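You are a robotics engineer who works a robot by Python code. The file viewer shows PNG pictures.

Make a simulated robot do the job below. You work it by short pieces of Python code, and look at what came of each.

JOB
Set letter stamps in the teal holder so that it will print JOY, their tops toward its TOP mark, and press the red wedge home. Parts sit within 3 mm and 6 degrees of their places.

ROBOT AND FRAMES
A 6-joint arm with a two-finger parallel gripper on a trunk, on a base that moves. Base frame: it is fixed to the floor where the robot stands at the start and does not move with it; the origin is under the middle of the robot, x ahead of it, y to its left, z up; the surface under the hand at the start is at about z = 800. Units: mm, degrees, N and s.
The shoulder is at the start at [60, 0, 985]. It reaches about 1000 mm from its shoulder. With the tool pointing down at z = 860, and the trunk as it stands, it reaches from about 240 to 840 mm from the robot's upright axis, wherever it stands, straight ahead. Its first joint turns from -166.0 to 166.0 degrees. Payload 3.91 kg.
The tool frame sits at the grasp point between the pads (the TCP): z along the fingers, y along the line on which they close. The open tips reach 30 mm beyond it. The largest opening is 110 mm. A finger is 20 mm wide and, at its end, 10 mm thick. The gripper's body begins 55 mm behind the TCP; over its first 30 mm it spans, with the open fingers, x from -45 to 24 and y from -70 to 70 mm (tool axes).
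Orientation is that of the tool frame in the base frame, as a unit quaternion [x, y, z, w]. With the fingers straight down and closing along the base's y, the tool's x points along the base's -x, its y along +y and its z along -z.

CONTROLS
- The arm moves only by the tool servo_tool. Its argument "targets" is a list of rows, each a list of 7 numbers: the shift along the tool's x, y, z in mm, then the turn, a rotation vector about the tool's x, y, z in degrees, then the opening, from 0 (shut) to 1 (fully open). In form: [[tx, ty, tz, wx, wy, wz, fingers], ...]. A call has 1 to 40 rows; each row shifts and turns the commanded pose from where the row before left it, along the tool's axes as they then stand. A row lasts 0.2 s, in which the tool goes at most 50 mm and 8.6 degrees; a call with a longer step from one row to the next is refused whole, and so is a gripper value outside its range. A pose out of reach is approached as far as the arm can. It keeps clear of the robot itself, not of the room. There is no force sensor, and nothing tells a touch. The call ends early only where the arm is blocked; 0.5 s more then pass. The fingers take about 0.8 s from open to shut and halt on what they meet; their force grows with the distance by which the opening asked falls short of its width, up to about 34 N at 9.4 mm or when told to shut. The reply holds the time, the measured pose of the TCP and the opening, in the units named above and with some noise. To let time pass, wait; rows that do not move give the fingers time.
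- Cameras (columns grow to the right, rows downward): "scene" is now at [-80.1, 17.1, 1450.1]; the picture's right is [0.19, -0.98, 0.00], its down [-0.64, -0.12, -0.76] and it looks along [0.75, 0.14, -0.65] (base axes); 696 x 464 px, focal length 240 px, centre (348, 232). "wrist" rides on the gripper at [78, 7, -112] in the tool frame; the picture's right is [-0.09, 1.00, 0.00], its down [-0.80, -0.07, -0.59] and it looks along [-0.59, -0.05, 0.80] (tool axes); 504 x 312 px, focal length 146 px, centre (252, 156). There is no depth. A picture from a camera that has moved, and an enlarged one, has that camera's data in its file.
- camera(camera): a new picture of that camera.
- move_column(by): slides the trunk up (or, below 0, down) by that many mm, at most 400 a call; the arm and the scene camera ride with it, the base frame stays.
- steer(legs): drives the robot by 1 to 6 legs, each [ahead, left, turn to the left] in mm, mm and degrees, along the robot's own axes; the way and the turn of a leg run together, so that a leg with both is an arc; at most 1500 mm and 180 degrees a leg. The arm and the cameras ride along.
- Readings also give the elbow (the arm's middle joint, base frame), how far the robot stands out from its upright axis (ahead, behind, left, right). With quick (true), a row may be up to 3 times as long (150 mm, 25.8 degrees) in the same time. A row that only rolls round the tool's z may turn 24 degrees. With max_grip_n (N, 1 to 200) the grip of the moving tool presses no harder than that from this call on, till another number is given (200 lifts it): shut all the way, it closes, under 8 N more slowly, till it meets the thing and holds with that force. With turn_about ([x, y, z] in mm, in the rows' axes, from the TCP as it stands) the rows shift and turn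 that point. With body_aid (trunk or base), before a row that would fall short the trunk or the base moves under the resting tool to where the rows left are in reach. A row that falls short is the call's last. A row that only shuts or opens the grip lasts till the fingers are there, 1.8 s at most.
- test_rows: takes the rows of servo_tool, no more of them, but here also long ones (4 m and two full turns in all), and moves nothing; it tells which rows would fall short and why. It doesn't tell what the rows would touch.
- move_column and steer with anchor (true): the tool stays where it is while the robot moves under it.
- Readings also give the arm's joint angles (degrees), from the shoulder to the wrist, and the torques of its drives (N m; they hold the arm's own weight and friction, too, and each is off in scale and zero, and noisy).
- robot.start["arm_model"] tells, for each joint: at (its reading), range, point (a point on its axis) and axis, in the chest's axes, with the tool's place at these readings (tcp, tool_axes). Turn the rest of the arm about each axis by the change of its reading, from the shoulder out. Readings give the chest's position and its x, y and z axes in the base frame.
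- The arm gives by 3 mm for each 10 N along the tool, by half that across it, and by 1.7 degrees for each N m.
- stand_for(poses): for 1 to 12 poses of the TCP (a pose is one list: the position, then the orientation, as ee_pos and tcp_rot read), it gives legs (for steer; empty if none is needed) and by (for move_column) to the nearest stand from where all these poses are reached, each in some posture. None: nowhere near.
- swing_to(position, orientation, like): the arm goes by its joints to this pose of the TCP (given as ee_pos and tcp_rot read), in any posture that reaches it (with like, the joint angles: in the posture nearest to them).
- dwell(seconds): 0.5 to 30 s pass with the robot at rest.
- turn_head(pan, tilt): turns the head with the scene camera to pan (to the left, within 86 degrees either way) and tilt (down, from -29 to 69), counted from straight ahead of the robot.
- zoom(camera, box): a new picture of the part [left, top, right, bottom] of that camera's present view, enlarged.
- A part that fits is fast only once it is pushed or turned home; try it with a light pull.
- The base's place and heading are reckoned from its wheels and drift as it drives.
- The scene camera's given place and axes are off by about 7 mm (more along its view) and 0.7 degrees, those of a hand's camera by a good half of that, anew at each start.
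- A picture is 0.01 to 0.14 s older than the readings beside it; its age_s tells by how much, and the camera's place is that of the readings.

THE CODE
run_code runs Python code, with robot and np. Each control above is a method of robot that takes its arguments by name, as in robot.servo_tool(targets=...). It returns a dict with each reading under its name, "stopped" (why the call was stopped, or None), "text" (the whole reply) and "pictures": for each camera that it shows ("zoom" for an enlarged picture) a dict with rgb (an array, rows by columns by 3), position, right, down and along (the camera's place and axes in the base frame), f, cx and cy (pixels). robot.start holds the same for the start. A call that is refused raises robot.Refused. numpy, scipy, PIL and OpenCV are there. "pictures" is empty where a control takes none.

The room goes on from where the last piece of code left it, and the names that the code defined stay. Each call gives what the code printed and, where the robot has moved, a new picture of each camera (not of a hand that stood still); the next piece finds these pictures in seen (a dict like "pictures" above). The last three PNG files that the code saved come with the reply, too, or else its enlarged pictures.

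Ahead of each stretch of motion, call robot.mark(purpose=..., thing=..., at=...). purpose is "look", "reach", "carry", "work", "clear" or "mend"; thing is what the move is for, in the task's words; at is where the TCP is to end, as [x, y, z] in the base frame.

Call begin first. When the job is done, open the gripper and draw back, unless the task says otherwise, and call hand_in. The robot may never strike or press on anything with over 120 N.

Request:
begin()

```text
The code runs in /workdir/runs/start0.
clock: 0.0
ee_pos: [438.3, 11.5, 1063.1]
tcp_rot: [0.0, 1.0, 0.001, 0.0]
grip_width: 110.2
joint angles: [-11.7, 12.0, 0.0, 94.1, 0.0, 73.9, 11.7]
joint torques: [-0.16, -11.21, -0.74, -8.56, -1.1, 0.04, -0.1]
elbow: [99.8, 8.0, 1415.8]
trunk travel left (down, up): [-400.0, 140.0]
robot x, y, heading: [-3.3, -0.5, 0.1]
stands out: [484.0, 280.0, 280.0, 280.0]
chest position: [0.5, -0.6, 983.4]
chest axes: [[1.0, 0.0, -0.0004], [0.0, 1.0, -0.0001], [0.0004, 0.0001, 1.0]]
head pan, tilt: [10.8, 40.5]
at 0 s; pictures: scene, wrist
```

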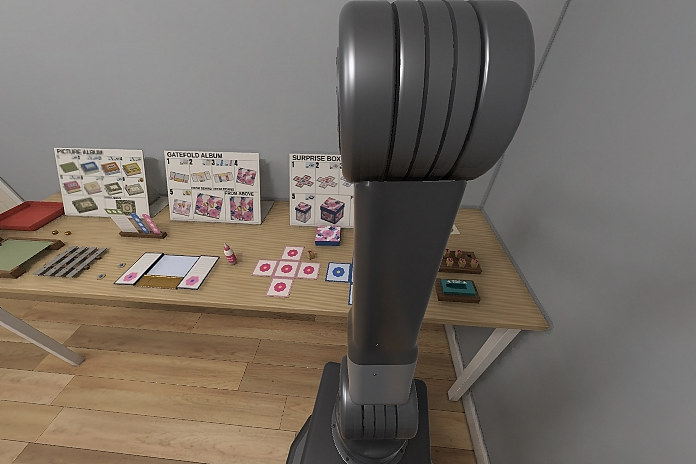

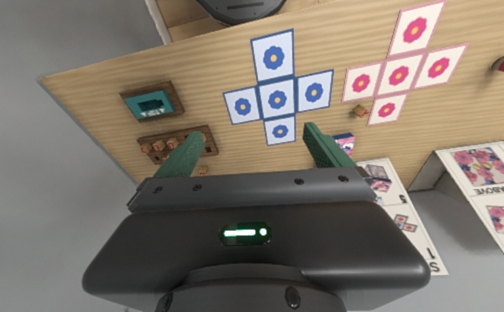

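```python
print(robot.start.keys())
for k,v in robot.start.items():
    if k not in('pictures','text'): print(k,v)
for c,p in robot.start['pictures'].items():
    print(c,{k:v for k,v in p.items() if k!='rgb'})
z1=robot.zoom(camera='scene',box=[410,215,526,315])
z2=robot.zoom(camera='scene',box=[430,240,490,280])
z3=robot.zoom(camera='wrist',box=[110,70,230,190])
print(z1['text'])
```

```text
dict_keys(['stopped', 'text', 'clock', 'ee_pos', 'tcp_rot', 'grip_width', 'joint angles', 'joint torques', 'elbow', 'trunk travel left (down, up)', 'robot x, y, heading', 'stands out', 'chest position', 'chest axes', 'head pan, tilt', 'pictures', 'arm_model'])
stopped None
clock 0.0
ee_pos [438.3, 11.5, 1063.1]
tcp_rot [0.0, 1.0, 0.001, 0.0]
grip_width 110.2
joint angles [-11.7, 12.0, 0.0, 94.1, 0.0, 73.9, 11.7]
joint torques [-0.16, -11.21, -0.74, -8.56, -1.1, 0.04, -0.1]
elbow [99.8, 8.0, 1415.8]
trunk travel left (down, up) [-400.0, 140.0]
robot x, y, heading [-3.3, -0.5, 0.1]
stands out [484.0, 280.0, 280.0, 280.0]
chest position [0.5, -0.6, 983.4]
chest axes [[1.0, 0.0, -0.0004], [0.0, 1.0, -0.0001], [0.0004, 0.0001, 1.0]]
head pan, tilt [10.8, 40.5]
arm_model {'at': [-11.66, 11.99, 0.0, 94.08, 0.0, 73.93, 11.65], 'range': [[-164.0, 164.0], [-84.0, 118.0], [0.0, 0.0], [2.0, 152.0], [-164.0, 164.0], [-115.0, 115.0], [-172.0, 172.0]], 'point': [[59.6, -0.1, -179.9], [59.6, -0.1, 0.1], [85.8, 5.3, 126.3], [99.0, 8.0, 431.2], [193.9, 27.6, 351.3], [437.4, 11.4, 283.6], [437.5, 11.4, 213.6]], 'axis': [[0.0004, 0.0001, -1.0], [-0.202, 0.9794, 0.0], [0.0, 0.0, 0.0], [-0.202, 0.9794, 0.0], [0.9412, 0.1942, -0.2763], [-0.202, 0.9794, 0.0], [0.0005, 0.0001, -1.0]], 'slides': [False, False, False, False, False, False, False], 'tcp': [437.5, 11.4, 78.6], 'tool_axes': [[-1.0, -0.0001, -0.0005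], [-0.0001, 1.0, 0.0001], [0.0005, 0.0001, -1.0]]}
scene {'position': array([ -80.1,   17.1, 1450.1]), 'right': array([ 0.1868, -0.9824,  0.    ]), 'down': array([-0.6387, -0.1215, -0.7598]), 'along': array([ 0.7464,  0.1419, -0.6502]), 'f': 240.2, 'cx': 348.0, 'cy': 232.0, 'age_s': 0.036}
wrist {'position': array([ 361. ,   17.6, 1175.3]), 'right': array([8.88e-02, 9.96e-01, 9.00e-04]), 'down': array([ 0.8006, -0.0719,  0.5948]), 'along': array([ 0.5925, -0.0521, -0.8038]), 'f': 145.9, 'cx': 252.0, 'cy': 156.0, 'age_s': 0.023}
4.64 times; it has an f, cx and cy of its own
at 0 s; pictures: 002_zoom.png, 003_zoom.png, 004_zoom.png
```

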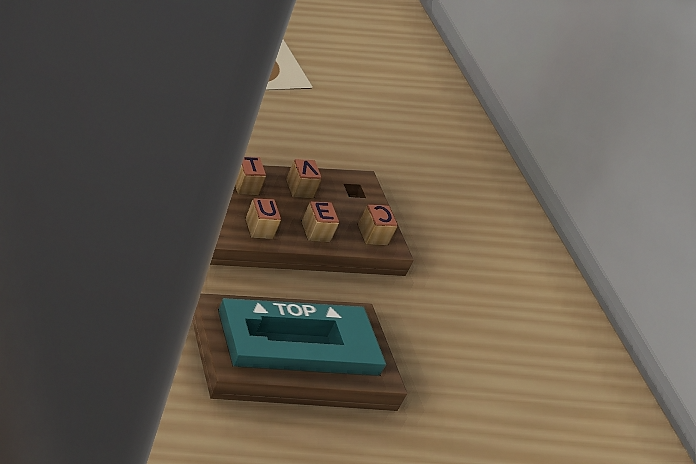

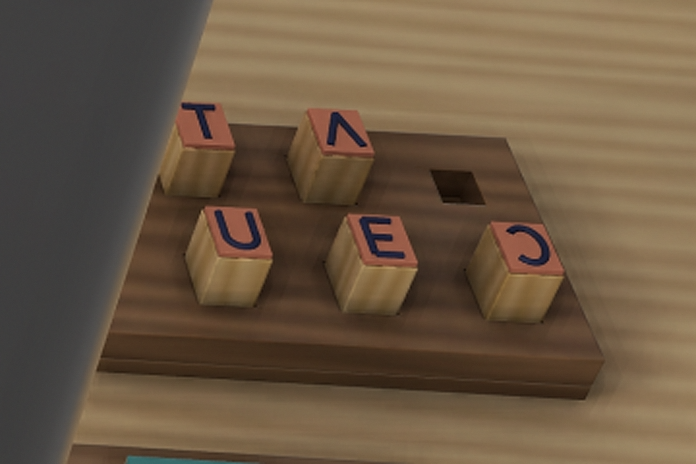

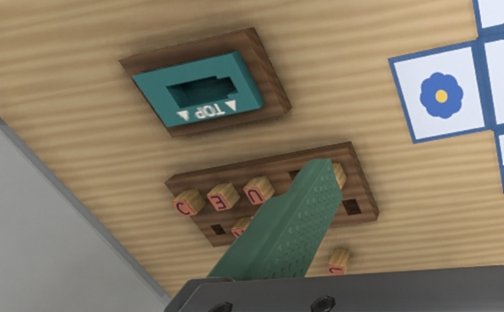

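```python
from PIL import Image
from scipy.spatial.transform import Rotation as R
def ray(p,u,v):
    d=np.array(p['along'])+np.array(p['right'])*(u-p['cx'])/p['f']+np.array(p['down'])*(v-p['cy'])/p['f']
    return np.array(p['position']),d/np.linalg.norm(d)
def hit(p,u,v,z):
    o,d=ray(p,u,v); return o+d*(z-o[2])/d[2]
def proj(p,X):
    d=np.array(X)-p['position']; a=d@p['along']
    return np.array([p['cx']+p['f']*(d@p['right'])/a,p['cy']+p['f']*(d@p['down'])/a])
def tri(obs):
    A=np.zeros((3,3));b=np.zeros(3)
    for p,u,v in obs:
        o,d=ray(p,u,v);M=np.eye(3)-np.outer(d,d);A+=M;b+=M@o
    X=np.linalg.solve(A,b)
    return X,[np.round(proj(p,X)-[u,v],1) for p,u,v in obs]
s1=z1['pictures']['zoom'];s2=z2['pictures']['zoom'];w1=z3['pictures']['zoom']
print('holder base corner near right',tri([(s1,406,393),(w1,120,61)]))
print('holder base corner near left',tri([(s1,210,386),(w1,253,27)]))
print('teal near right',tri([(s1,385,366),(w1,132,77)]))
print('teal near left',tri([(s1,234,361),(w1,238,51)]))
print('teal far left',tri([(s1,222,298),(w1,262,105)]))
print('teal far right',tri([(s1,364,305),(w1,166,128)]))
print('C',tri([(s2,527,247),(w1,184,208)]))
print('E',tri([(s2,381,238),(w1,218,201)]))
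print('U',tri([(s2,237,230),(w1,255,195)]))
print('J',hit(w1,337,269,840))
a=robot.zoom(camera='wrist',box=[160,130,220,185])
b=robot.zoom(camera='wrist',box=[112,80,192,130])
c=robot.zoom(camera='scene',box=[430,270,490,310])
```

```text
holder base corner near right (array([ 420.1062112 , -307.43518149,  804.12241471]), [array([-0.1,  0.2]), array([-0.1,  0. ])])
holder base corner near left (array([ 405.1811544 , -178.99326944,  797.17451726]), [array([-2.9,  1.2]), array([-2.1,  1.1])])
teal near right (array([ 431.71499202, -293.4865799 ,  815.88585145]), [array([ 1.3, -0.9]), array([ 0.9, -0.8])])
teal near left (array([ 421.4341353 , -194.54035646,  807.58341167]), [array([-1.8,  0.9]), array([-1.3,  0.8])])
teal far left (array([ 469.11275491, -189.23815112,  814.84813583]), [array([-2.2,  1.3]), array([-1.5,  1. ])])
teal far right (array([ 480.54365949, -288.13721068,  818.25220308]), [array([ 0.8, -0.6]), array([ 0.5, -0.5])])
C (array([ 570.9799125 , -317.49371438,  821.22652745]), [array([ 2.3, -2.4]), array([ 0.6, -0.8])])
E (array([ 564.41068245, -273.54226586,  823.14284184]), [array([ 2.2, -2. ]), array([ 0.6, -0.7])])
U (array([ 562.45304123, -231.98874451,  820.11686711]), [array([ 1.8, -1.3]), array([ 0.4, -0.5])])
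J [ 662.15711474 -164.13565843  840.        ]
at 0 s; pictures: 005_zoom.png, 006_zoom.png, 007_zoom.png
```

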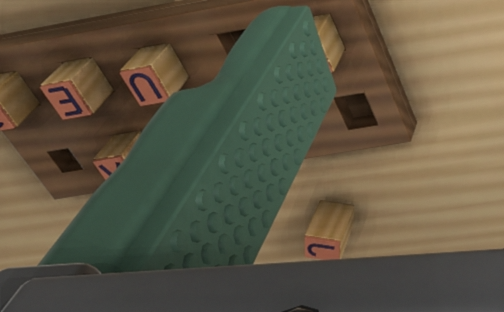

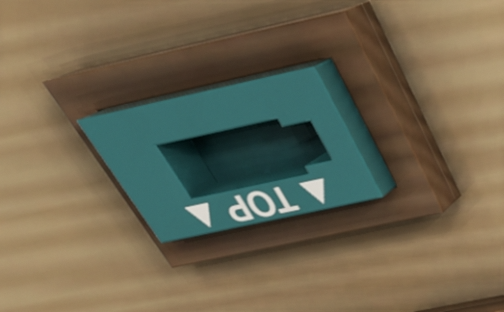

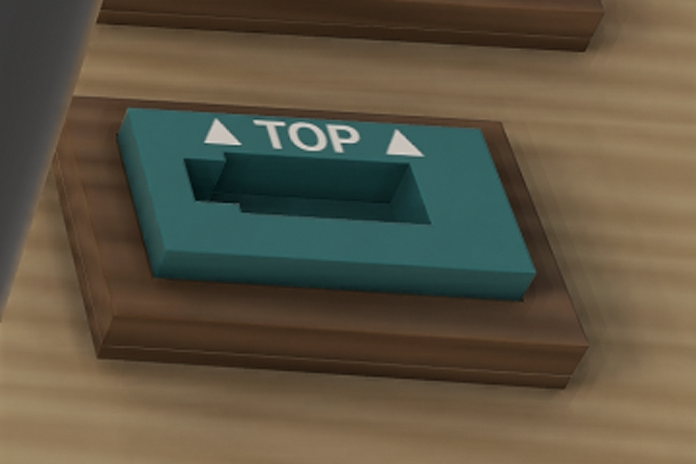

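```python
robot.mark(purpose='look',thing='letter stamps and red wedge',at=[438,11.5,1063])
r=robot.turn_head(pan=-55,tilt=40)
print(r['text'])
for c,p in r['pictures'].items():
    print(c,{k:v for k,v in p.items() if k!='rgb'})
```

```text
clock: 1.8
ee_pos: [438.3, 11.5, 1063.1]
tcp_rot: [0.0, 1.0, 0.001, 0.0]
grip_width: 110.2
joint angles: [-11.7, 12.0, 0.0, 94.1, 0.0, 73.9, 11.7]
joint torques: [-0.6, -11.05, -0.81, -8.53, -1.16, 0.04, -0.03]
elbow: [99.8, 8.0, 1415.8]
trunk travel left (down, up): [-400.0, 140.0]
robot x, y, heading: [-3.3, -0.5, 0.1]
stands out: [484.0, 280.0, 280.0, 280.0]
chest position: [0.5, -0.6, 983.4]
chest axes: [[1.0, 0.0, -0.0004], [0.0, 1.0, -0.0001], [0.0004, 0.0001, 1.0]]
head pan, tilt: [-55.1, 40.1]
at 2 s; pictures: scene, wrist
```

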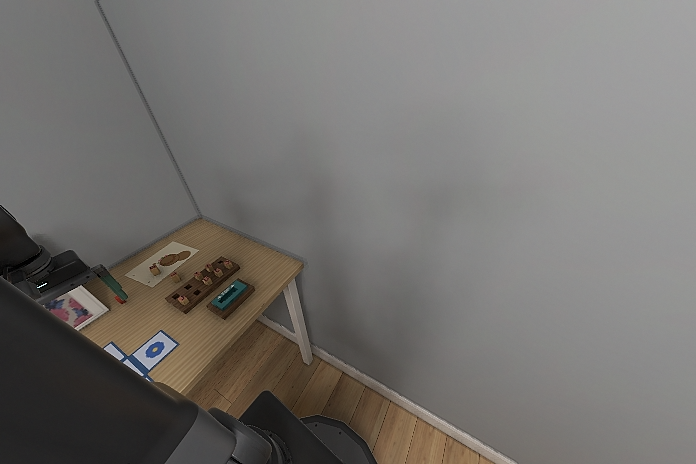

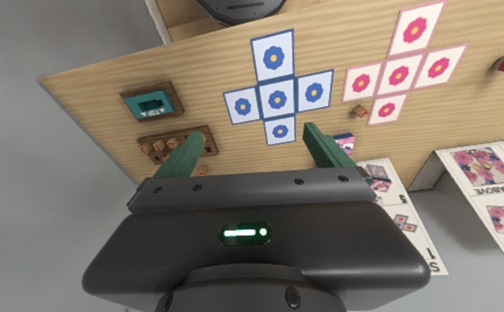

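```python
print({k:v for k,v in seen['scene'].items() if k!='rgb'})
A1=robot.zoom(camera='scene',box=[100,230,260,336])['pictures']['zoom']
A2=robot.zoom(camera='scene',box=[135,250,215,310])['pictures']['zoom']
A3=robot.zoom(camera='scene',box=[95,275,155,315])['pictures']['zoom']
```

```text
{'position': array([-117.1,  -74.6, 1450.8]), 'right': array([-8.198e-01, -5.727e-01,  4.000e-04]), 'down': array([-0.3691,  0.5279, -0.7649]), 'along': array([ 0.4378, -0.6272, -0.6441]), 'f': 240.2, 'cx': 348.0, 'cy': 232.0, 'age_s': 0.034}
at 2 s; pictures: 010_zoom.png, 011_zoom.png, 012_zoom.png
```

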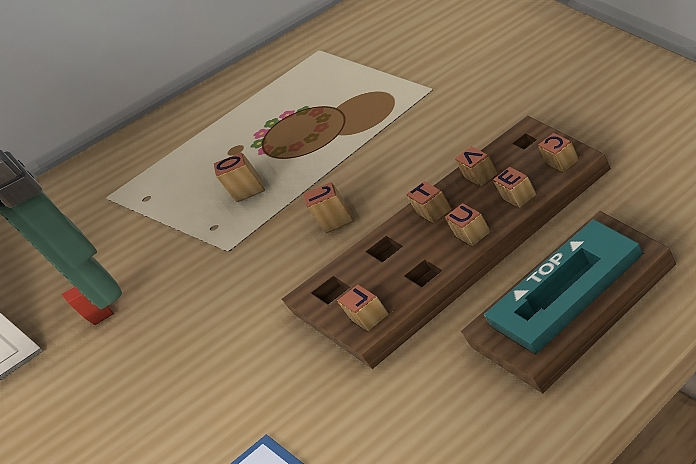

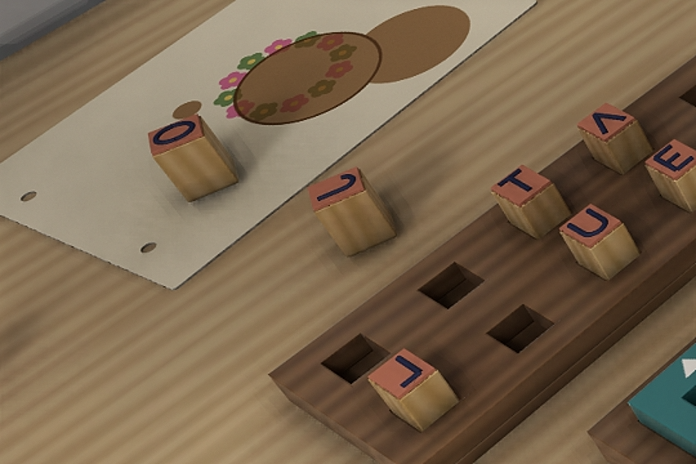

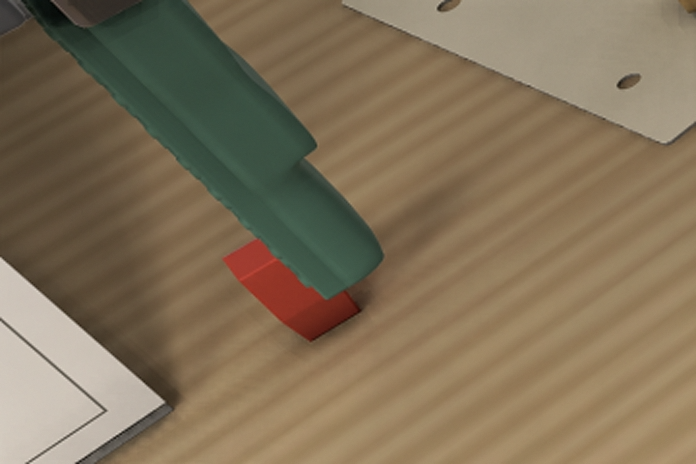

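```python
B1=robot.zoom(camera='wrist',box=[335,95,385,127])['pictures']['zoom']
B2=robot.zoom(camera='scene',box=[185,250,245,290])['pictures']['zoom']
im=Image.fromarray(robot.start['pictures']['scene']['rgb']).crop((220,215,360,305)).resize((980,630),Image.LANCZOS);im.save('a.png')
Image.fromarray(B1['rgb']).save('b.png');Image.fromarray(B2['rgb']).save('c.png')
S0=robot.start['pictures']['scene'];W0=robot.start['pictures']['wrist']
print(tri([(S0,310,255),(W0,358,112)]))
```

```text
(array([518.21278303, 280.06090777, 795.73060586]), [array([-0.7, -1.1]), array([-1.7, -1.1])])
at 2 s; pictures: a.png, b.png, c.png
```

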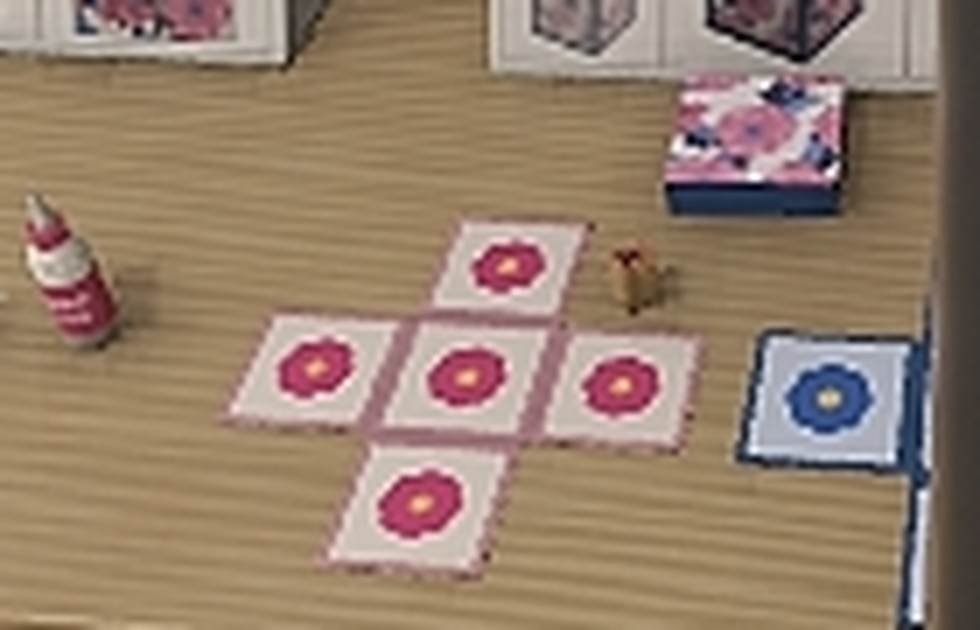

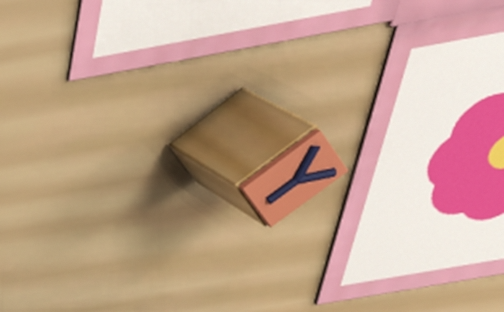

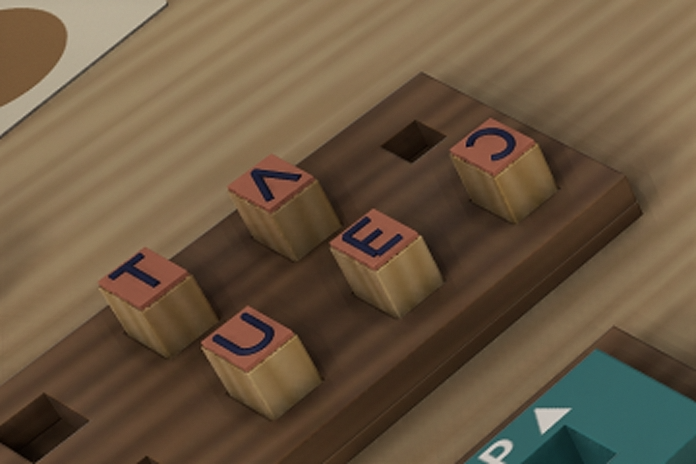

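```python
s_hold=c['pictures']['zoom'] if isinstance(c,dict) else None
w_rack=a['pictures']['zoom'];w_hold=b['pictures']['zoom']
C1=robot.zoom(camera='scene',box=[200,275,262,323])['pictures']['zoom']
C2=robot.zoom(camera='scene',box=[143,260,188,290])['pictures']['zoom']
C3=robot.zoom(camera='wrist',box=[188,160,216,178])['pictures']['zoom']
print(s_hold is None, C1['f'],C2['f'],C3['f'],C1['rgb'].shape)
```

```text
False 2321.5 3714.5 2334.5 (464, 696, 3)
at 2 s; pictures: 015_zoom.png, 016_zoom.png, 017_zoom.png
```

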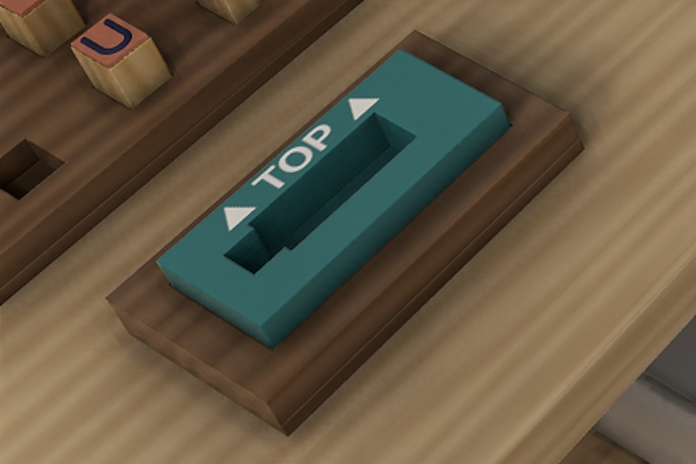

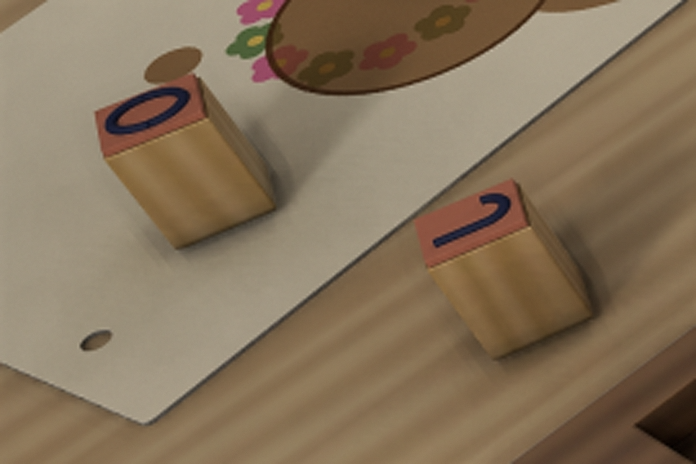

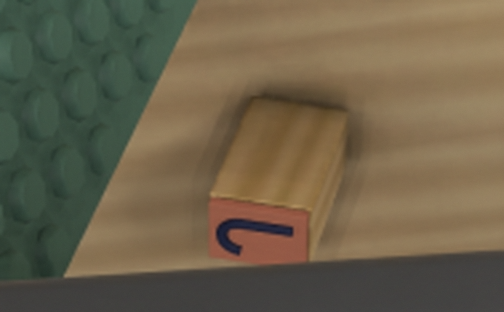

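```python
np.set_printoptions(precision=1,suppress=True,linewidth=150)
H={ # holder top points: s_hold, C1, w_hold
'tNL':[(s_hold,152,261),(C1,268,322),(w_hold,329,58)],
'tNR':[(s_hold,535,271),(C1,503,104),(w_hold,77,120)],
'tFL':[(s_hold,124,108),(C1,157,262),(w_hold,383,168)],
'tFR':[(s_hold,480,128),(C1,399,49),(w_hold,162,242)],
'pNR':[(s_hold,431,223),(C1,416,136),(w_hold,156,145)],
'pFR':[(s_hold,409,163),(C1,376,113),(w_hold,191,199)],
'pNL':[(s_hold,241,212),(C1,290,250),(w_hold,278,119)],
'pFL':[(s_hold,225,153),(C1,249,225),(w_hold,308,175)],
'wNL':[(s_hold,195,201),(C1,255,274),(w_hold,311,121)],
'wFL':[(s_hold,184,158),(C1,223,255),(w_hold,331,161)],
}
for k,o in H.items(): print(k,tri(o))
print('J top near-left(+y)',tri([(C2,428,268),(C3,310,210)]))
print('J top near-right',tri([(C2,529,226),(C3,210,197)]))
print('J bot near-left',tri([(C2,497,360),(C3,347,110)]))
print('J bot near-right',tri([(C2,594,317),(C3,253,97)]))
```

```text
tNL (array([ 419.3, -191. ,  813.5]), [array([-7.5, -2.6]), array([ 4.6, -0.8]), array([-2.7,  0.4])])
tNR (array([ 428.4, -287.5,  820.1]), [array([-13.9,   1. ]), array([  5.3, -16.8]), array([ 3.5, -6.8])])
tFL (array([ 457.3, -182.1,  826.6]), [array([-15.2,   5. ]), array([ 3.2, -5.7]), array([-6.2,  2.6])])
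tFR (array([ 476.6, -282.1,  820.2]), [array([-14.7,  -1.2]), array([  6.8, -16.5]), array([ 3.1, -7.2])])
pNR (array([ 439.6, -262.6,  820.9]), [array([-14.2,  -1.3]), array([  7.3, -16.1]), array([ 3.2, -6.8])])
pFR (array([ 461. , -261.4,  819. ]), [array([-12.7,  -0.5]), array([  6.2, -17.1]), array([ 4. , -7.5])])
pNL (array([ 435.1, -213. ,  819.6]), [array([-13.6,  -2.2]), array([  8.9, -15.5]), array([ 2.9, -6.1])])
pFL (array([ 456.4, -211.9,  817.9]), [array([-13.3,  -1.9]), array([  8.9, -17.5]), array([ 3.9, -7.2])])
wNL (array([ 437.2, -201.6,  818.7]), [array([-12.8,  -1.6]), array([  8.6, -15.4]), array([ 2.9, -5.9])])
wFL (array([ 451.9, -200.3,  818.7]), [array([-12.9,  -2.3]), array([  9.2, -16.6]), array([ 3.6, -6.7])])
J top near-left(+y) (array([ 674.3, -161.9,  815.4]), [array([ -2.8, -23.7]), array([ 12.6, -22.5])])
J top near-right (array([ 667.2, -180.4,  816.7]), [array([ -3.6, -25.1]), array([ 13.5, -24.6])])
J bot near-left (array([ 676. , -162.6,  781.6]), [array([ -0.8, -23.7]), array([ 13.2, -20.7])])
J bot near-right (array([ 669. , -181.1,  783.1]), [array([ -1.5, -24.4]), array([ 13.7, -22. ])])
at 2 s; pictures: none, as the robot has not moved
```

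```python
def Rpsi(psi):
    a=np.radians(psi); y=np.array([np.cos(a),np.sin(a),0]); z=np.array([0,0,-1.]); return np.column_stack([np.cross(y,z),y,z])
cmd={'p':np.array(robot.start['ee_pos'],float),'R':R.from_quat(robot.start['tcp_rot']).as_matrix(),'g':1.0}
log=[]
def pose(r): return np.array(r['ee_pos']),R.from_quat(r['tcp_rot']).as_matrix()
def psi_of(Rm): return np.degrees(np.arctan2(Rm[1,1],Rm[0,1]))
def rows_from(samples):
    p=cmd['p'].copy();Rm=cmd['R'].copy();rows=[]
    for q,Q,g in samples:
        t=Rm.T@(q-p); w=np.degrees(R.from_matrix(Rm.T@Q).as_rotvec())
        rows.append([float(x) for x in (*t,*w,g)]); p=q;Rm=Q
    return rows
def path(pts,psi=None,g=None,v=38,w=7.5,blend=25,turn=(0,1),gspan=(0,1),Rt=None,nmin=2):
    "smooth samples through pts (corner blended), turning and opening on the way"
    P=[cmd['p']]+[np.array(x,float) for x in pts]
    dense=[P[0]]
    for i in range(1,len(P)-1):
        a,b,c_=P[i-1],P[i],P[i+1]
        l1=np.linalg.norm(b-a);l2=np.linalg.norm(c_-b)
        e1=b+(a-b)*min(blend/l1,0.5);e2=b+(c_-b)*min(blend/l2,0.5)
        for t in np.linspace(0,1,12): dense.append((1-t)**2*e1+2*t*(1-t)*b+t*t*e2)
    dense.append(P[-1]);dense=np.array(dense)
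    s=np.r_[0,np.cumsum(np.linalg.norm(np.diff(dense,axis=0),axis=1))]+np.arange(len(dense))*1e-9
    Q=Rt if Rt is not None else (cmd['R'] if psi is None else Rpsi(psi))
    rv=R.from_matrix(cmd['R'].T@Q).as_rotvec(); g1=cmd['g'] if g is None else g
    for n in range(nmin,80):
        t=np.arange(1,n+1)/n; e=0.45*t+0.55*(3*t*t-2*t**3)
        f=np.clip((e-turn[0])/(turn[1]-turn[0]),0,1); fg=np.clip((e-gspan[0])/(gspan[1]-gspan[0]),0,1)
        if np.max(np.diff(np.r_[0,e]))*s[-1]<=v and np.max(np.diff(np.r_[0,f]))*np.degrees(np.linalg.norm(rv))<=w: break
    out=[]
    for ei,fi,gi in zip(e,f,fg):
        q=np.array([np.interp(ei*s[-1],s,dense[:,k]) for k in range(3)])
        out.append((q,cmd['R']@R.from_rotvec(rv*fi).as_matrix(),cmd['g']+(g1-cmd['g'])*gi))
    return out
def run(samples,**kw):
    global last
    rows=rows_from(samples)
    r=robot.servo_tool(targets=rows,**kw)
    cmd['p'],cmd['R'],cmd['g']=samples[-1][0].copy(),samples[-1][1].copy(),samples[-1][2]
    p,Q=pose(r); last=r; log.append(r)
    print('n',len(rows),'t',r['clock'],'stopped',r['stopped'],'pos',p,'err',np.round(p-cmd['p'],2),'psi %.2f'%psi_of(Q),'roterr',np.degrees(R.from_matrix(Q@cmd['R'].T).as_rotvec()).round(2),'grip',r['grip_width'],'tq',r['joint torques'])
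    return r
np.set_printoptions(precision=2,suppress=True,linewidth=170)
sm=path([[678,-174,905]],psi=69,g=0.46)
print(robot.test_rows(targets=rows_from(sm))['text'])
robot.mark(purpose='reach',thing='letter stamp J',at=[678,-174,834])
r=run(sm)
print(r['text'])
```

```text
every row is in reach
n 12 t 5.7 stopped None pos [ 678.7 -174.1  906.3] err [ 0.7 -0.1  1.3] psi 69.02 roterr [0.13 0.09 0.02] grip 50.8 tq [-0.11, -26.63, -1.0, -8.01, -1.05, 0.04, 0.0]
clock: 5.7
ee_pos: [678.7, -174.1, 906.3]
tcp_rot: [0.182, 0.983, 0.001, -0.001]
grip_width: 50.8
joint angles: [10.0, 53.5, 0.0, 56.3, 0.1, 70.1, 10.8]
joint torques: [-0.11, -26.63, -1.0, -8.01, -1.05, 0.04, 0.0]
elbow: [371.4, -55.0, 1280.9]
joints allow a turn about the tool's z of: [160.0, -180.0]
trunk travel left (down, up): [-400.0, 140.0]
robot x, y, heading: [-3.3, -0.5, 0.1]
stands out: [735.0, 280.0, 280.0, 280.0]
chest position: [1.4, -0.3, 984.7]
chest axes: [[1.0, 0.0, -0.0017], [0.0, 1.0, 0.0005], [0.0017, -0.0005, 1.0]]
head pan, tilt: [-55.1, 40.1]
at 6 s; pictures: scene, wrist
```

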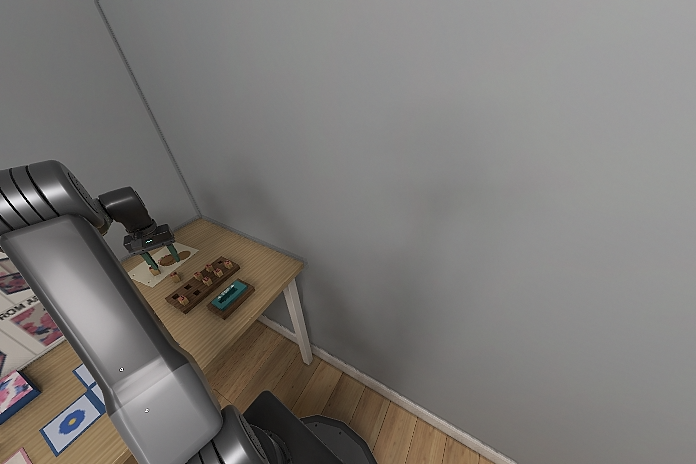

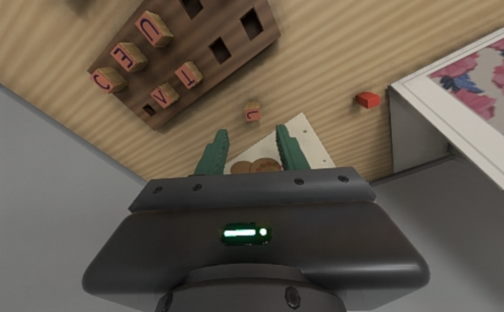

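```python
def Z(cam,box):
    r_=robot.zoom(camera=cam,box=box); p=r_['pictures']['zoom']; p['cam']=cam; p['tool']=pose(last) if 'last' in globals() else None; return p
W1=seen['wrist'];S2=seen['scene']
D1=Z('wrist',[210,92,294,144])
D2=Z('wrist',[345,85,393,115])
D3=Z('scene',[135,240,195,290])
print({k:v for k,v in D1.items() if k!='rgb'})
```

```text
{'position': array([ 608.3, -141.1, 1016.8]), 'right': array([ 0.44,  0.9 , -0.  ]), 'down': array([ 0.72, -0.35,  0.59]), 'along': array([ 0.53, -0.26, -0.81]), 'f': 875.4, 'cx': 252.0, 'cy': 384.0, 'age_s': 0.035, 'cam': 'wrist', 'tool': (array([ 678.7, -174.1,  906.3]), array([[-0.93,  0.36, -0.  ],
       [ 0.36,  0.93,  0.  ],
       [ 0.  ,  0.  , -1.  ]]))}
at 6 s; pictures: 021_zoom.png, 022_zoom.png, 023_zoom.png
```

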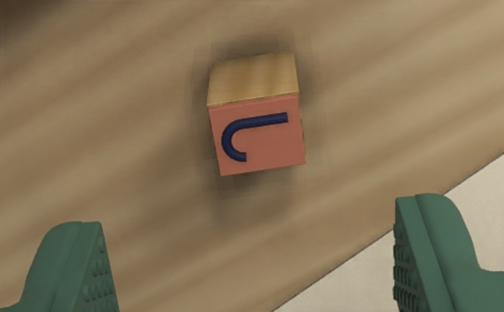

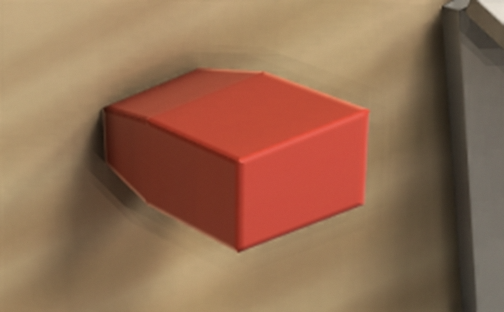

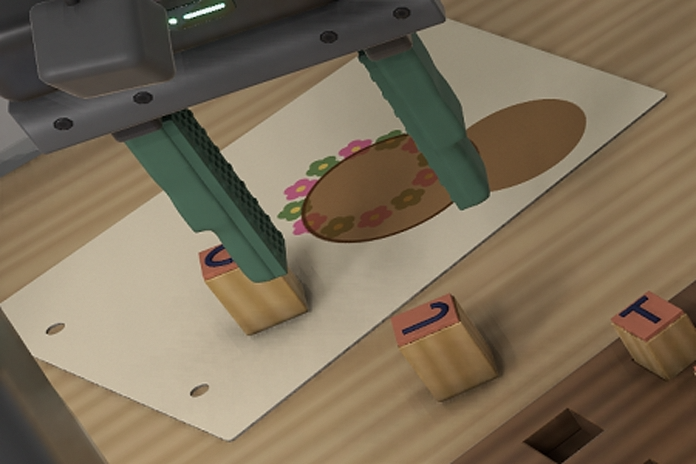

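```python
D4=Z('wrist',[200,0,300,70])
D5=Z('wrist',[80,10,200,135])
D6=Z('wrist',[270,105,354,175])
```

```text
at 6 s; pictures: 024_zoom.png, 025_zoom.png, 026_zoom.png
```

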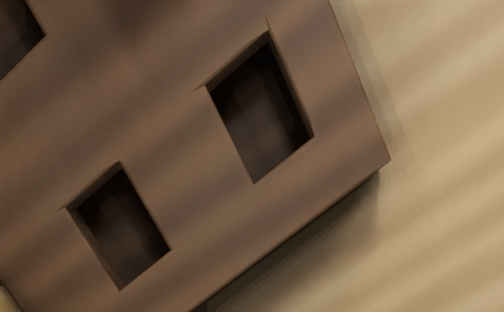

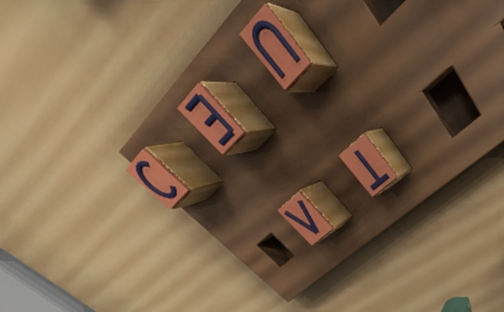

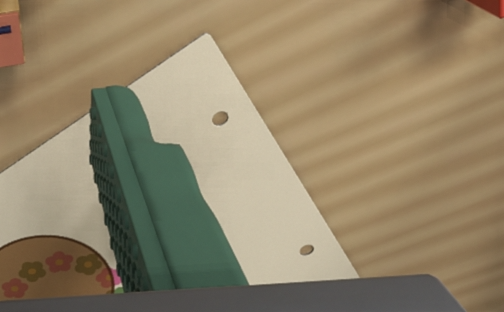

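```python
D7=Z('scene',[160,275,220,315])
D8=Z('scene',[188,252,248,292])
D9=Z('wrist',[232,98,272,126])
```

```text
at 6 s; pictures: 027_zoom.png, 028_zoom.png, 029_zoom.png
```

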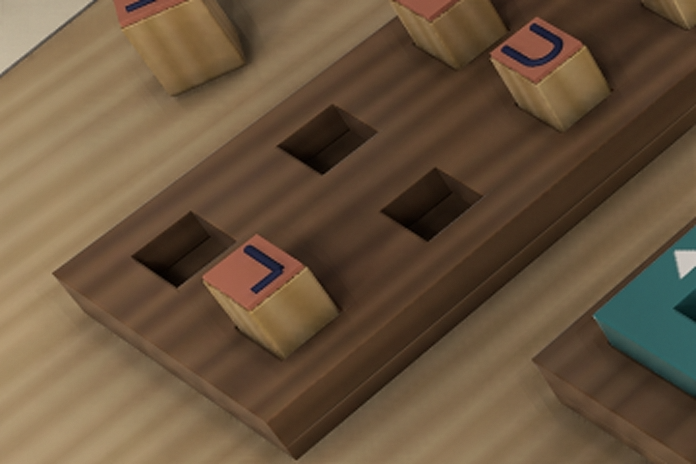

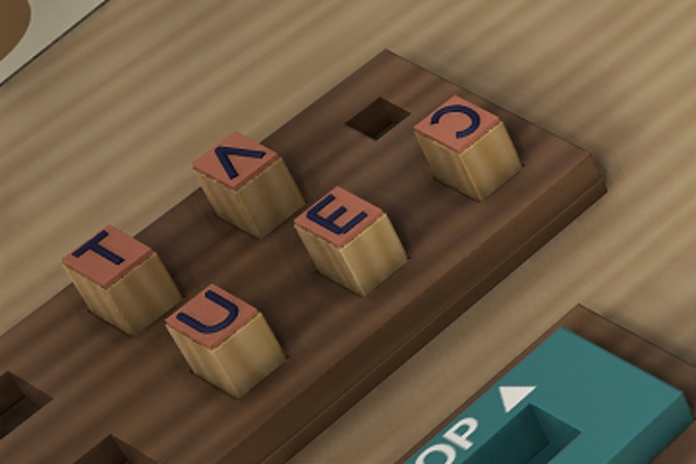

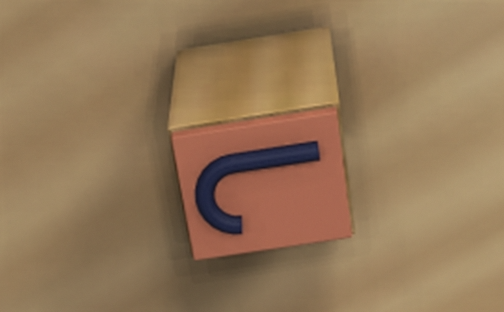

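```python
from scipy.optimize import least_squares
for p in (s1,s2,s_hold,A1,A2,A3,B2,C1,C2,S0): p['cam']='scene'
for p in (w1,w_rack,w_hold,B1,C3,W0): p['cam']='wrist'
P={k:list(v) for k,v in H.items() if k not in('tFL','tNL')}
P.update({
'rFL':[(D7,52,273),(D4,391,159),(w_rack,417,123)],
'rFR':[(D8,387,49),(D5,289,301),(s2,506,138),(w_rack,54,198)],
'rNR':[(D8,589,151),(D5,120,152),(s2,604,359)],
'h1FL':[(D7,132,257),(D4,315,136),(w_rack,378,124)],
'h1FR':[(D7,191,211),(D4,254,184),(w_rack,349,129)],
'h1NL':[(D7,178,287),(D4,269,29),(w_rack,365,92)],
'h2FL':[(D7,277,146),(D4,172,251)],'h2FR':[(D7,332,104),(D4,120,291)],'h2NL':[(D7,323,174),(D4,119,160)],'h2NR':[(D7,378,132),(D4,66,208)],
'h5FL':[(D8,345,121),(s2,430,169),(D5,294,254),(w_rack,82,167)],
'h5FR':[(D8,378,96),(s2,472,171),(D5,278,267),(w_rack,60,172)],
'h5NL':[(D8,379,139),(s2,443,203),(D5,272,232),(w_rack,69,147)],
'h5NR':[(D8,411,115),(s2,486,205),(D5,256,245),(w_rack,47,152)],
'pap':[(D3,229,441),(C2,148,426),(D6,208,33)],'ph1':[(D3,199,390),(C2,95,341),(D6,220,118)],'ph2':[(D3,55,329),(D6,307,250)],
'JtNL':[(C2,428,268),(C3,310,210),(D9,339,104)],'JtNR':[(C2,529,226),(C3,210,197),(D9,168,129)],
'JbNL':[(C2,497,360),(C3,347,110),(D9,329,28)],'JbNR':[(C2,594,317),(C3,253,97),(D9,177,50)],
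'JrFL':[(C2,415,220),(D9,352,237)],'JrFR':[(C2,514,180),(D9,193,260)],
})
T0=pose(robot.start);T1=pose(last)
# fingertip corners: picture, u, v, tool pose, side (+-y), opening
F=[(D1,396,198,T1,1,50.8),(D1,101,222,T1,-1,50.8),(w_rack,309,6,T0,-1,110.2),(D3,287,276,T1,1,50.8),(D3,459,209,T1,-1,50.8)]
def fix(p,x=None):
    x=XC if x is None else x
    e=x[:6] if p['cam']=='scene' else x[6:12]
    M=np.column_stack([p['right'],p['down'],p['along']]);M2=M@R.from_rotvec(np.radians(e[3:])).as_matrix()
    return dict(position=p['position']+M@e[:3],right=M2[:,0],down=M2[:,1],along=M2[:,2],f=p['f'],cx=p['cx'],cy=p['cy'])
groups=[['pNR','pFR','pNL','pFL','wNL','wFL'],['rFL','rFR','rNR']+[k for k in P if k[0]=='h'],['pap','ph1','ph2']]
def bundle(verbose=True):
    global XC,PT,FT
    keys=list(P); x0=np.r_[np.zeros(12),[9,0,29],np.concatenate([tri(P[k])[0] for k in keys])]
    sig=np.array([4,4,6,.45,.45,.45,2.3,2.3,3,.25,.25,.25])
    def res(x):
        out=[x[:12]/sig,(x[12:15]-[9,0,29.5])/[2,1,1]];cache={}
        def fx(p):
            if id(p) not in cache: cache[id(p)]=fix(p,x)
            return cache[id(p)]
        def sg(p): return 1.2*max(1,p['f']/(1441 if p['cam']=='scene' else 875)*0.7)
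        pts={k:x[15+3*i:18+3*i] for i,k in enumerate(keys)}
        for k in keys:
            for p,u,v in P[k]: out.append((proj(fx(p),pts[k])-[u,v])/sg(p))
        for p,u,v,T,s,o in F:
            X=T[0]+T[1]@np.array([x[12],s*(o/2+x[13]),x[14]]); out.append((proj(fx(p),X)-[u,v])/sg(p)/1.5)
        for g in groups:
            z=np.array([pts[k][2] for k in g]); out.append((z-z.mean())/0.2)
        return np.concatenate(out)
    s=least_squares(res,x0,loss='soft_l1'); XC=s.x[:12];FT=s.x[12:15];PT={k:s.x[15+3*i:18+3*i] for i,k in enumerate(keys)}
    sd=np.sqrt(np.diag(np.linalg.inv(s.jac.T@s.jac)))
    print('cams',XC,'\nsd',sd[:15],'finger',FT,'rms',np.sqrt(np.mean(s.fun**2)))
    if verbose:
        for i,k in enumerate(keys): print(k,PT[k],sd[15+3*i:18+3*i].round(1),[np.round(proj(fix(p),PT[k])-[u,v],1).tolist() for p,u,v in P[k]])
        for p,u,v,T,s_,o in F: print('F',proj(fix(p),T[0]+T[1]@np.array([FT[0],s_*(o/2+FT[1]),FT[2]]))-[u,v])
bundle()
```

```text
cams [ 1.14 -3.24 -2.8   0.5  -0.43  0.13  1.07  1.3  -2.4   0.04 -0.03 -0.16] 
sd [1.42 2.44 0.99 0.14 0.08 0.03 0.42 1.51 1.42 0.08 0.09 0.08 1.58 0.25 1.12] finger [10.77  0.82 30.01] rms 1.1690717695553878
tNR [ 428.89 -281.61  832.95] [1.3 0.9 1.6] [[0.2, 2.2], [-1.2, -0.3], [-0.1, 0.3]]
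tFR [ 476.11 -275.91  833.67] [1.4 0.9 1.6] [[-1.3, 0.0], [0.6, 0.1], [-0.5, 0.5]]
pNR [ 440.13 -257.27  833.35] [1.4 0.8 1.5] [[-0.2, 0.6], [1.4, 0.4], [0.6, 0.9]]
pFR [ 460.24 -255.18  833.25] [1.4 0.8 1.5] [[0.4, 0.2], [-1.2, -0.7], [-0.1, -0.6]]
pNL [ 434.88 -207.75  833.31] [1.4 0.7 1.5] [[-0.3, -0.7], [1.2, 0.9], [-0.0, 0.4]]
pFL [ 454.88 -205.94  833.24] [1.5 0.7 1.5] [[-0.7, -1.2], [-0.1, -1.1], [-0.2, -1.6]]
wNL [ 436.46 -196.18  833.25] [1.4 0.7 1.5] [[0.3, -0.8], [-0.2, 0.7], [-0.5, -0.0]]
wFL [ 450.95 -194.8   833.29] [1.4 0.7 1.5] [[-0.2, -1.1], [0.8, -0.2], [0.5, -0.5]]
rFL [ 611.64 -107.53  818.8 ] [1.5 0.5 1.4] [[0.4, 0.7], [0.5, -0.2], [-6.3, 17.7]]
rFR [ 634.05 -317.66  818.78] [1.4 0.9 1.4] [[-0.6, -0.4], [-1.8, 0.0], [-0.3, 0.3], [0.2, 0.4]]
rNR [ 542.01 -327.6   818.86] [1.2 0.9 1.4] [[0.6, 0.8], [0.3, 0.1], [0.1, -0.3]]
h1FL [ 599.84 -122.42  818.78] [1.4 0.5 1.4] [[-0.8, -0.3], [-0.4, -0.2], [0.0, 0.6]]
h1FR [ 601.67 -139.1   818.8 ] [1.4 0.6 1.4] [[-0.1, 0.3], [0.1, -0.1], [-1.0, 0.7]]
h1NL [ 579.17 -124.56  818.83] [1.4 0.5 1.4] [[-0.9, 1.4], [-0.3, 0.2], [-1.1, 0.1]]
h2FL [ 604.63 -163.97  818.79] [1.4 0.6 1.4] [[-0.8, -0.3], [-0.4, -0.1]]
h2FR [ 606.27 -180.62  818.82] [1.4 0.6 1.4] [[-0.1, -0.1], [-0.0, -0.0]]
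h2NL [ 583.68 -166.27  818.86] [1.4 0.6 1.4] [[0.0, 1.3], [-0.2, 0.3]]
h2NR [ 585.73 -183.01  818.83] [1.3 0.6 1.4] [[0.3, -0.2], [0.2, -0.1]]
h5FL [ 614.74 -291.42  818.88] [1.4 0.9 1.4] [[1.0, 2.2], [0.4, 0.6], [-0.1, 0.5], [1.2, 1.5]]
h5FR [ 616.33 -304.35  818.91] [1.4 0.9 1.4] [[2.7, 0.2], [0.6, 0.4], [1.5, -0.4], [1.9, 0.4]]
h5NL [ 600.36 -292.9   818.76] [1.3 0.8 1.4] [[-1.7, 1.2], [0.6, -0.3], [-0.8, -0.0], [-0.6, 0.6]]
h5NR [ 601.74 -305.58  818.84] [1.3 0.8 1.4] [[0.5, -1.5], [-0.3, -0.2], [0.7, -0.5], [0.0, -0.6]]
pap [ 711.33 -105.56  801.61] [1.8 0.6 1.6] [[0.7, 0.1], [-1.2, -1.8], [0.2, -0.4]]
ph1 [ 745.33 -109.45  801.66] [2.  0.6 1.7] [[0.3, 0.9], [1.2, -0.2], [0.8, 0.6]]
ph2 [822.8  -91.17 801.64] [2.2 0.7 1.7] [[0.1, 0.1], [0.1, 0.1]]
JtNL [ 666.77 -157.57  833.02] [1.5 0.6 1.5] [[-1.1, 0.2], [0.5, -0.5], [-0.5, 0.1]]
JtNR [ 660.77 -176.33  833.46] [1.5 0.6 1.5] [[0.0, -2.1], [-0.6, -2.2], [0.5, -0.0]]
JbNL [ 667.02 -157.76  801.61] [1.5 0.6 1.6] [[-1.9, -0.2], [1.1, -1.3], [-0.7, 0.2]]
JbNR [ 660.85 -176.55  802.29] [1.5 0.7 1.6] [[0.1, -1.9], [-1.3, -2.7], [0.8, -0.0]]
JrFL [ 681.63 -162.45  834.01] [1.6 0.6 1.6] [[-0.3, 0.3], [-0.1, 0.0]]
JrFR [ 676.08 -180.88  833.79] [1.5 0.7 1.6] [[0.7, -1.1], [0.3, -0.2]]
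F [0.25 2.3 ]
F [0.54 0.16]
F [-0.27 -5.29]
F [-0.77 -2.65]
F [0.02 1.56]
at 6 s; pictures: none, as the robot has not moved
```

```python
P['rFL']=P['rFL'][:2]
bundle(False)
def hz(p,u,v,z): return hit(fix(p),u,v,z)
def trf(obs): return tri([(fix(p),u,v) for p,u,v in obs])
def zat(p,u,v,xy):
    o,d=ray(fix(p),u,v); t=((np.array(xy[:2])-o[:2])@d[:2])/(d[:2]@d[:2]); return o+d*t
print('pocket floor',zat(s_hold,392,203,PT['pFR']),zat(C1,393,150,PT['pFR']),trf([(s_hold,392,203),(C1,393,150)]))
print('teal NR bottom',zat(s_hold,523,299,PT['tNR']),zat(C1,511,125,PT['tNR']))
zt=PT['pFR'][2]
for k in ['pNR','pFR','pNL','pFL','wNL','wFL']:
    print(k,[hz(p,u,v,zt)[:2] for p,u,v in P[k]])
zs=PT['JrFL'][2]
print('J top',[hz(D9,u,v,zs) for u,v in [(352,237),(193,260),(173,138),(337,112)]])
print('O top',[hz(C2,u,v,zs+0.3) for u,v in [(95,112),(197,74),(205,118),(106,156)]])
print('O bot',[hz(C2,u,v,801.6) for u,v in [(179,249),(277,208)]])
print('Y top',[hz(B1,u,v,zs) for u,v in [(319,129),(347,171),(271,226),(242,186)]])
print('Y bot',[hz(B1,u,v,801.3) for u,v in [(243,88),(168,146)]])
print('wedge bot',[hz(A3,u,v,801.3) for u,v in [(311,342),(361,312)]],[hz(D2,u,v,801.3) for u,v in [(104,108),(197,69),(105,160)]])
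print('wedge top',trf([(A3,223,258),(D2,368,205)]),trf([(A3,239,281),(D2,368,111)]))
```

```text
cams [ 0.94 -3.39 -2.82  0.49 -0.41  0.12  1.09  1.35 -2.35  0.06 -0.03 -0.18] 
sd [1.42 2.45 0.99 0.14 0.08 0.03 0.42 1.52 1.42 0.08 0.09 0.08 1.59 0.25 1.13] finger [10.75  0.82 30.02] rms 0.552954937672954
pocket floor [ 459.99 -255.61  815.97] [ 460.27 -255.    813.19] (array([ 456.22, -253.79,  819.03]), [array([-1.2,  3.4]), array([-1.3, -2.5])])
teal NR bottom [ 428.65 -282.    821.91] [ 428.92 -281.52  821.72]
pNR [array([ 440.36, -257.36]), array([ 440.76, -257.07]), array([ 439.79, -257.36])]
pFR [array([ 460.21, -255.05]), array([ 459.67, -255.17]), array([ 460.45, -255.24])]
pNL [array([ 434.62, -207.79]), array([ 435.54, -207.67]), array([ 434.72, -207.69])]
pFL [array([ 454.39, -206.03]), array([ 454.5 , -205.65]), array([ 455.42, -206.09])]
wNL [array([ 436.08, -196.05]), array([ 436.66, -196.3 ]), array([ 436.44, -195.98])]
wFL [array([ 450.52, -194.78]), array([ 451.13, -194.55]), array([ 451.09, -195.08])]
J top [array([ 681.59, -162.44,  834.06]), array([ 675.97, -180.89,  834.06]), array([ 661.74, -176.25,  834.06]), array([ 667.17, -158.01,  834.06])]
O top [array([ 773.26, -136.46,  834.36]), array([ 766.83, -154.92,  834.36]), array([ 750.96, -149.82,  834.36]), array([ 756.93, -132.02,  834.36])]
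O bot [array([ 758.76, -132.01,  801.6 ]), array([ 753.34, -150.53,  801.6 ])]
Y top [array([497.43, 278.11, 834.06]), array([508.75, 288.89, 834.06]), array([521.75, 275.35, 834.06]), array([510.44, 264.49, 834.06])]
Y bot [array([497.67, 279.08, 801.3 ]), array([511.69, 264.46, 801.3 ])]
wedge bot [array([719.45, -19.84, 801.3 ]), array([719.25, -31.51, 801.3 ])] [array([719.47, -32.18, 801.3 ]), array([719.47, -20.63, 801.3 ]), array([726.97, -32.45, 801.3 ])]
wedge top (array([729.83, -19.13, 831.92]), [array([-0.8,  0.1]), array([-0.7, -0.3])]) (array([718.07, -18.93, 831.43]), [array([0.5, 0.3]), array([1.8, 0.4])])
at 6 s; pictures: none, as the robot has not moved
```

```python
def err(): return pose(last)[0]-cmd['p']
psiJ=72.6
tJ=np.array([671.6,-169.4,854.0])+3*Rpsi(psiJ)[:,0]
robot.mark(purpose='reach',thing='letter stamp J',at=tJ.tolist())
e=err()
r=run(path([tJ-e+[0,0,25],tJ-e],psi=psiJ,g=0.33,v=18,turn=(0,0.6)))
E1=Z('wrist',[210,110,294,175]);E2=Z('scene',[150,255,200,290])
print(tJ)
```

```text
n 4 t 6.8 stopped None pos [ 666.9 -168.5  851.4] err [-1.14 -0.1  -1.3 ] psi 72.64 roterr [-0.23  0.03  0.04] grip 36.2 tq [-0.29, -26.5, -0.64, -7.43, -1.09, -0.11, -0.03]
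[ 668.74 -168.5   854.  ]
at 7 s; pictures: scene, wrist, 031_zoom.png, 032_zoom.png
```

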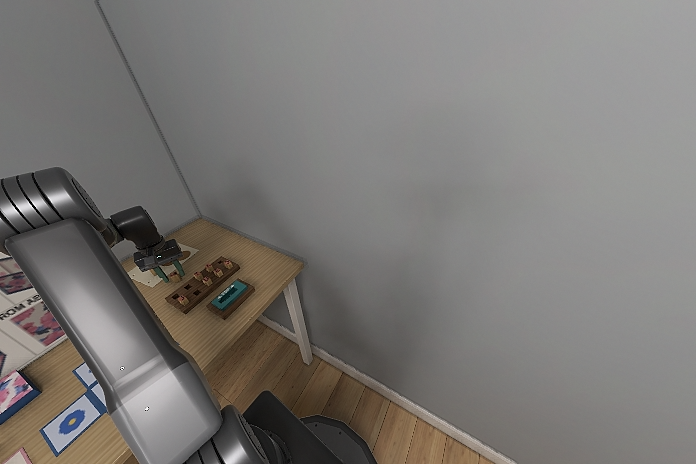

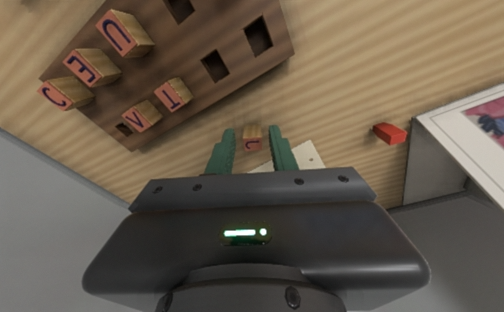

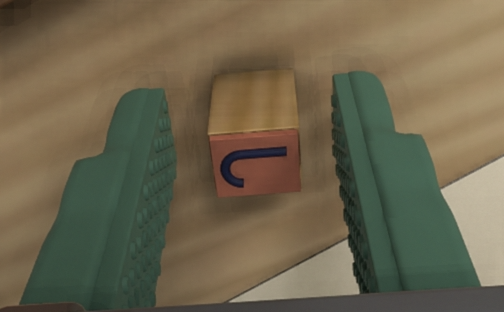

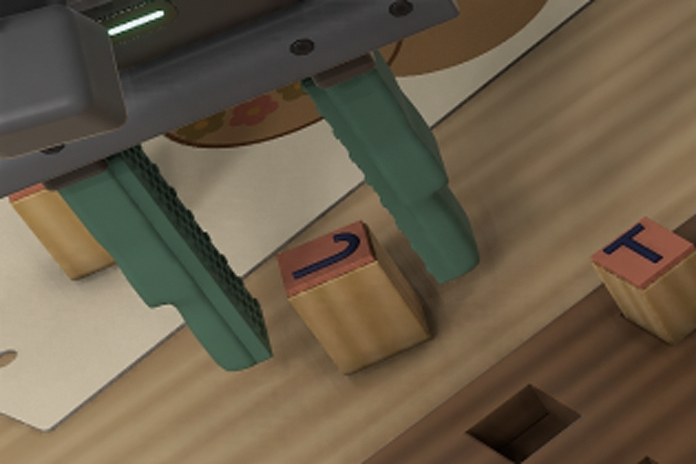

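```python
T2=pose(last)
for k,(u,v) in dict(JtNL=(298,128),JtNR=(208,134),JbNL=(294,68),JbNR=(214,73),JrFL=(301,192),JrFR=(218,197)).items(): P[k].append((E1,u,v))
for k,(u,v) in dict(JtNL=(288,296),JtNR=(376,259),JbNL=(347,375),JbNR=(433,337)).items(): P[k].append((E2,u,v))
P['pap'].append((E2,48,430))
F+= [(E1,333,74,T2,1,36.2),(E1,164,89,T2,-1,36.2),(E2,272,357,T2,1,36.2),(E2,442,284,T2,-1,36.2)]
E3=Z('wrist',[190,0,300,90]);E4=Z('wrist',[365,112,415,152]);E5=Z('wrist',[30,60,150,160])
```

```text
at 7 s; pictures: 034_zoom.png, 035_zoom.png, 036_zoom.png
```

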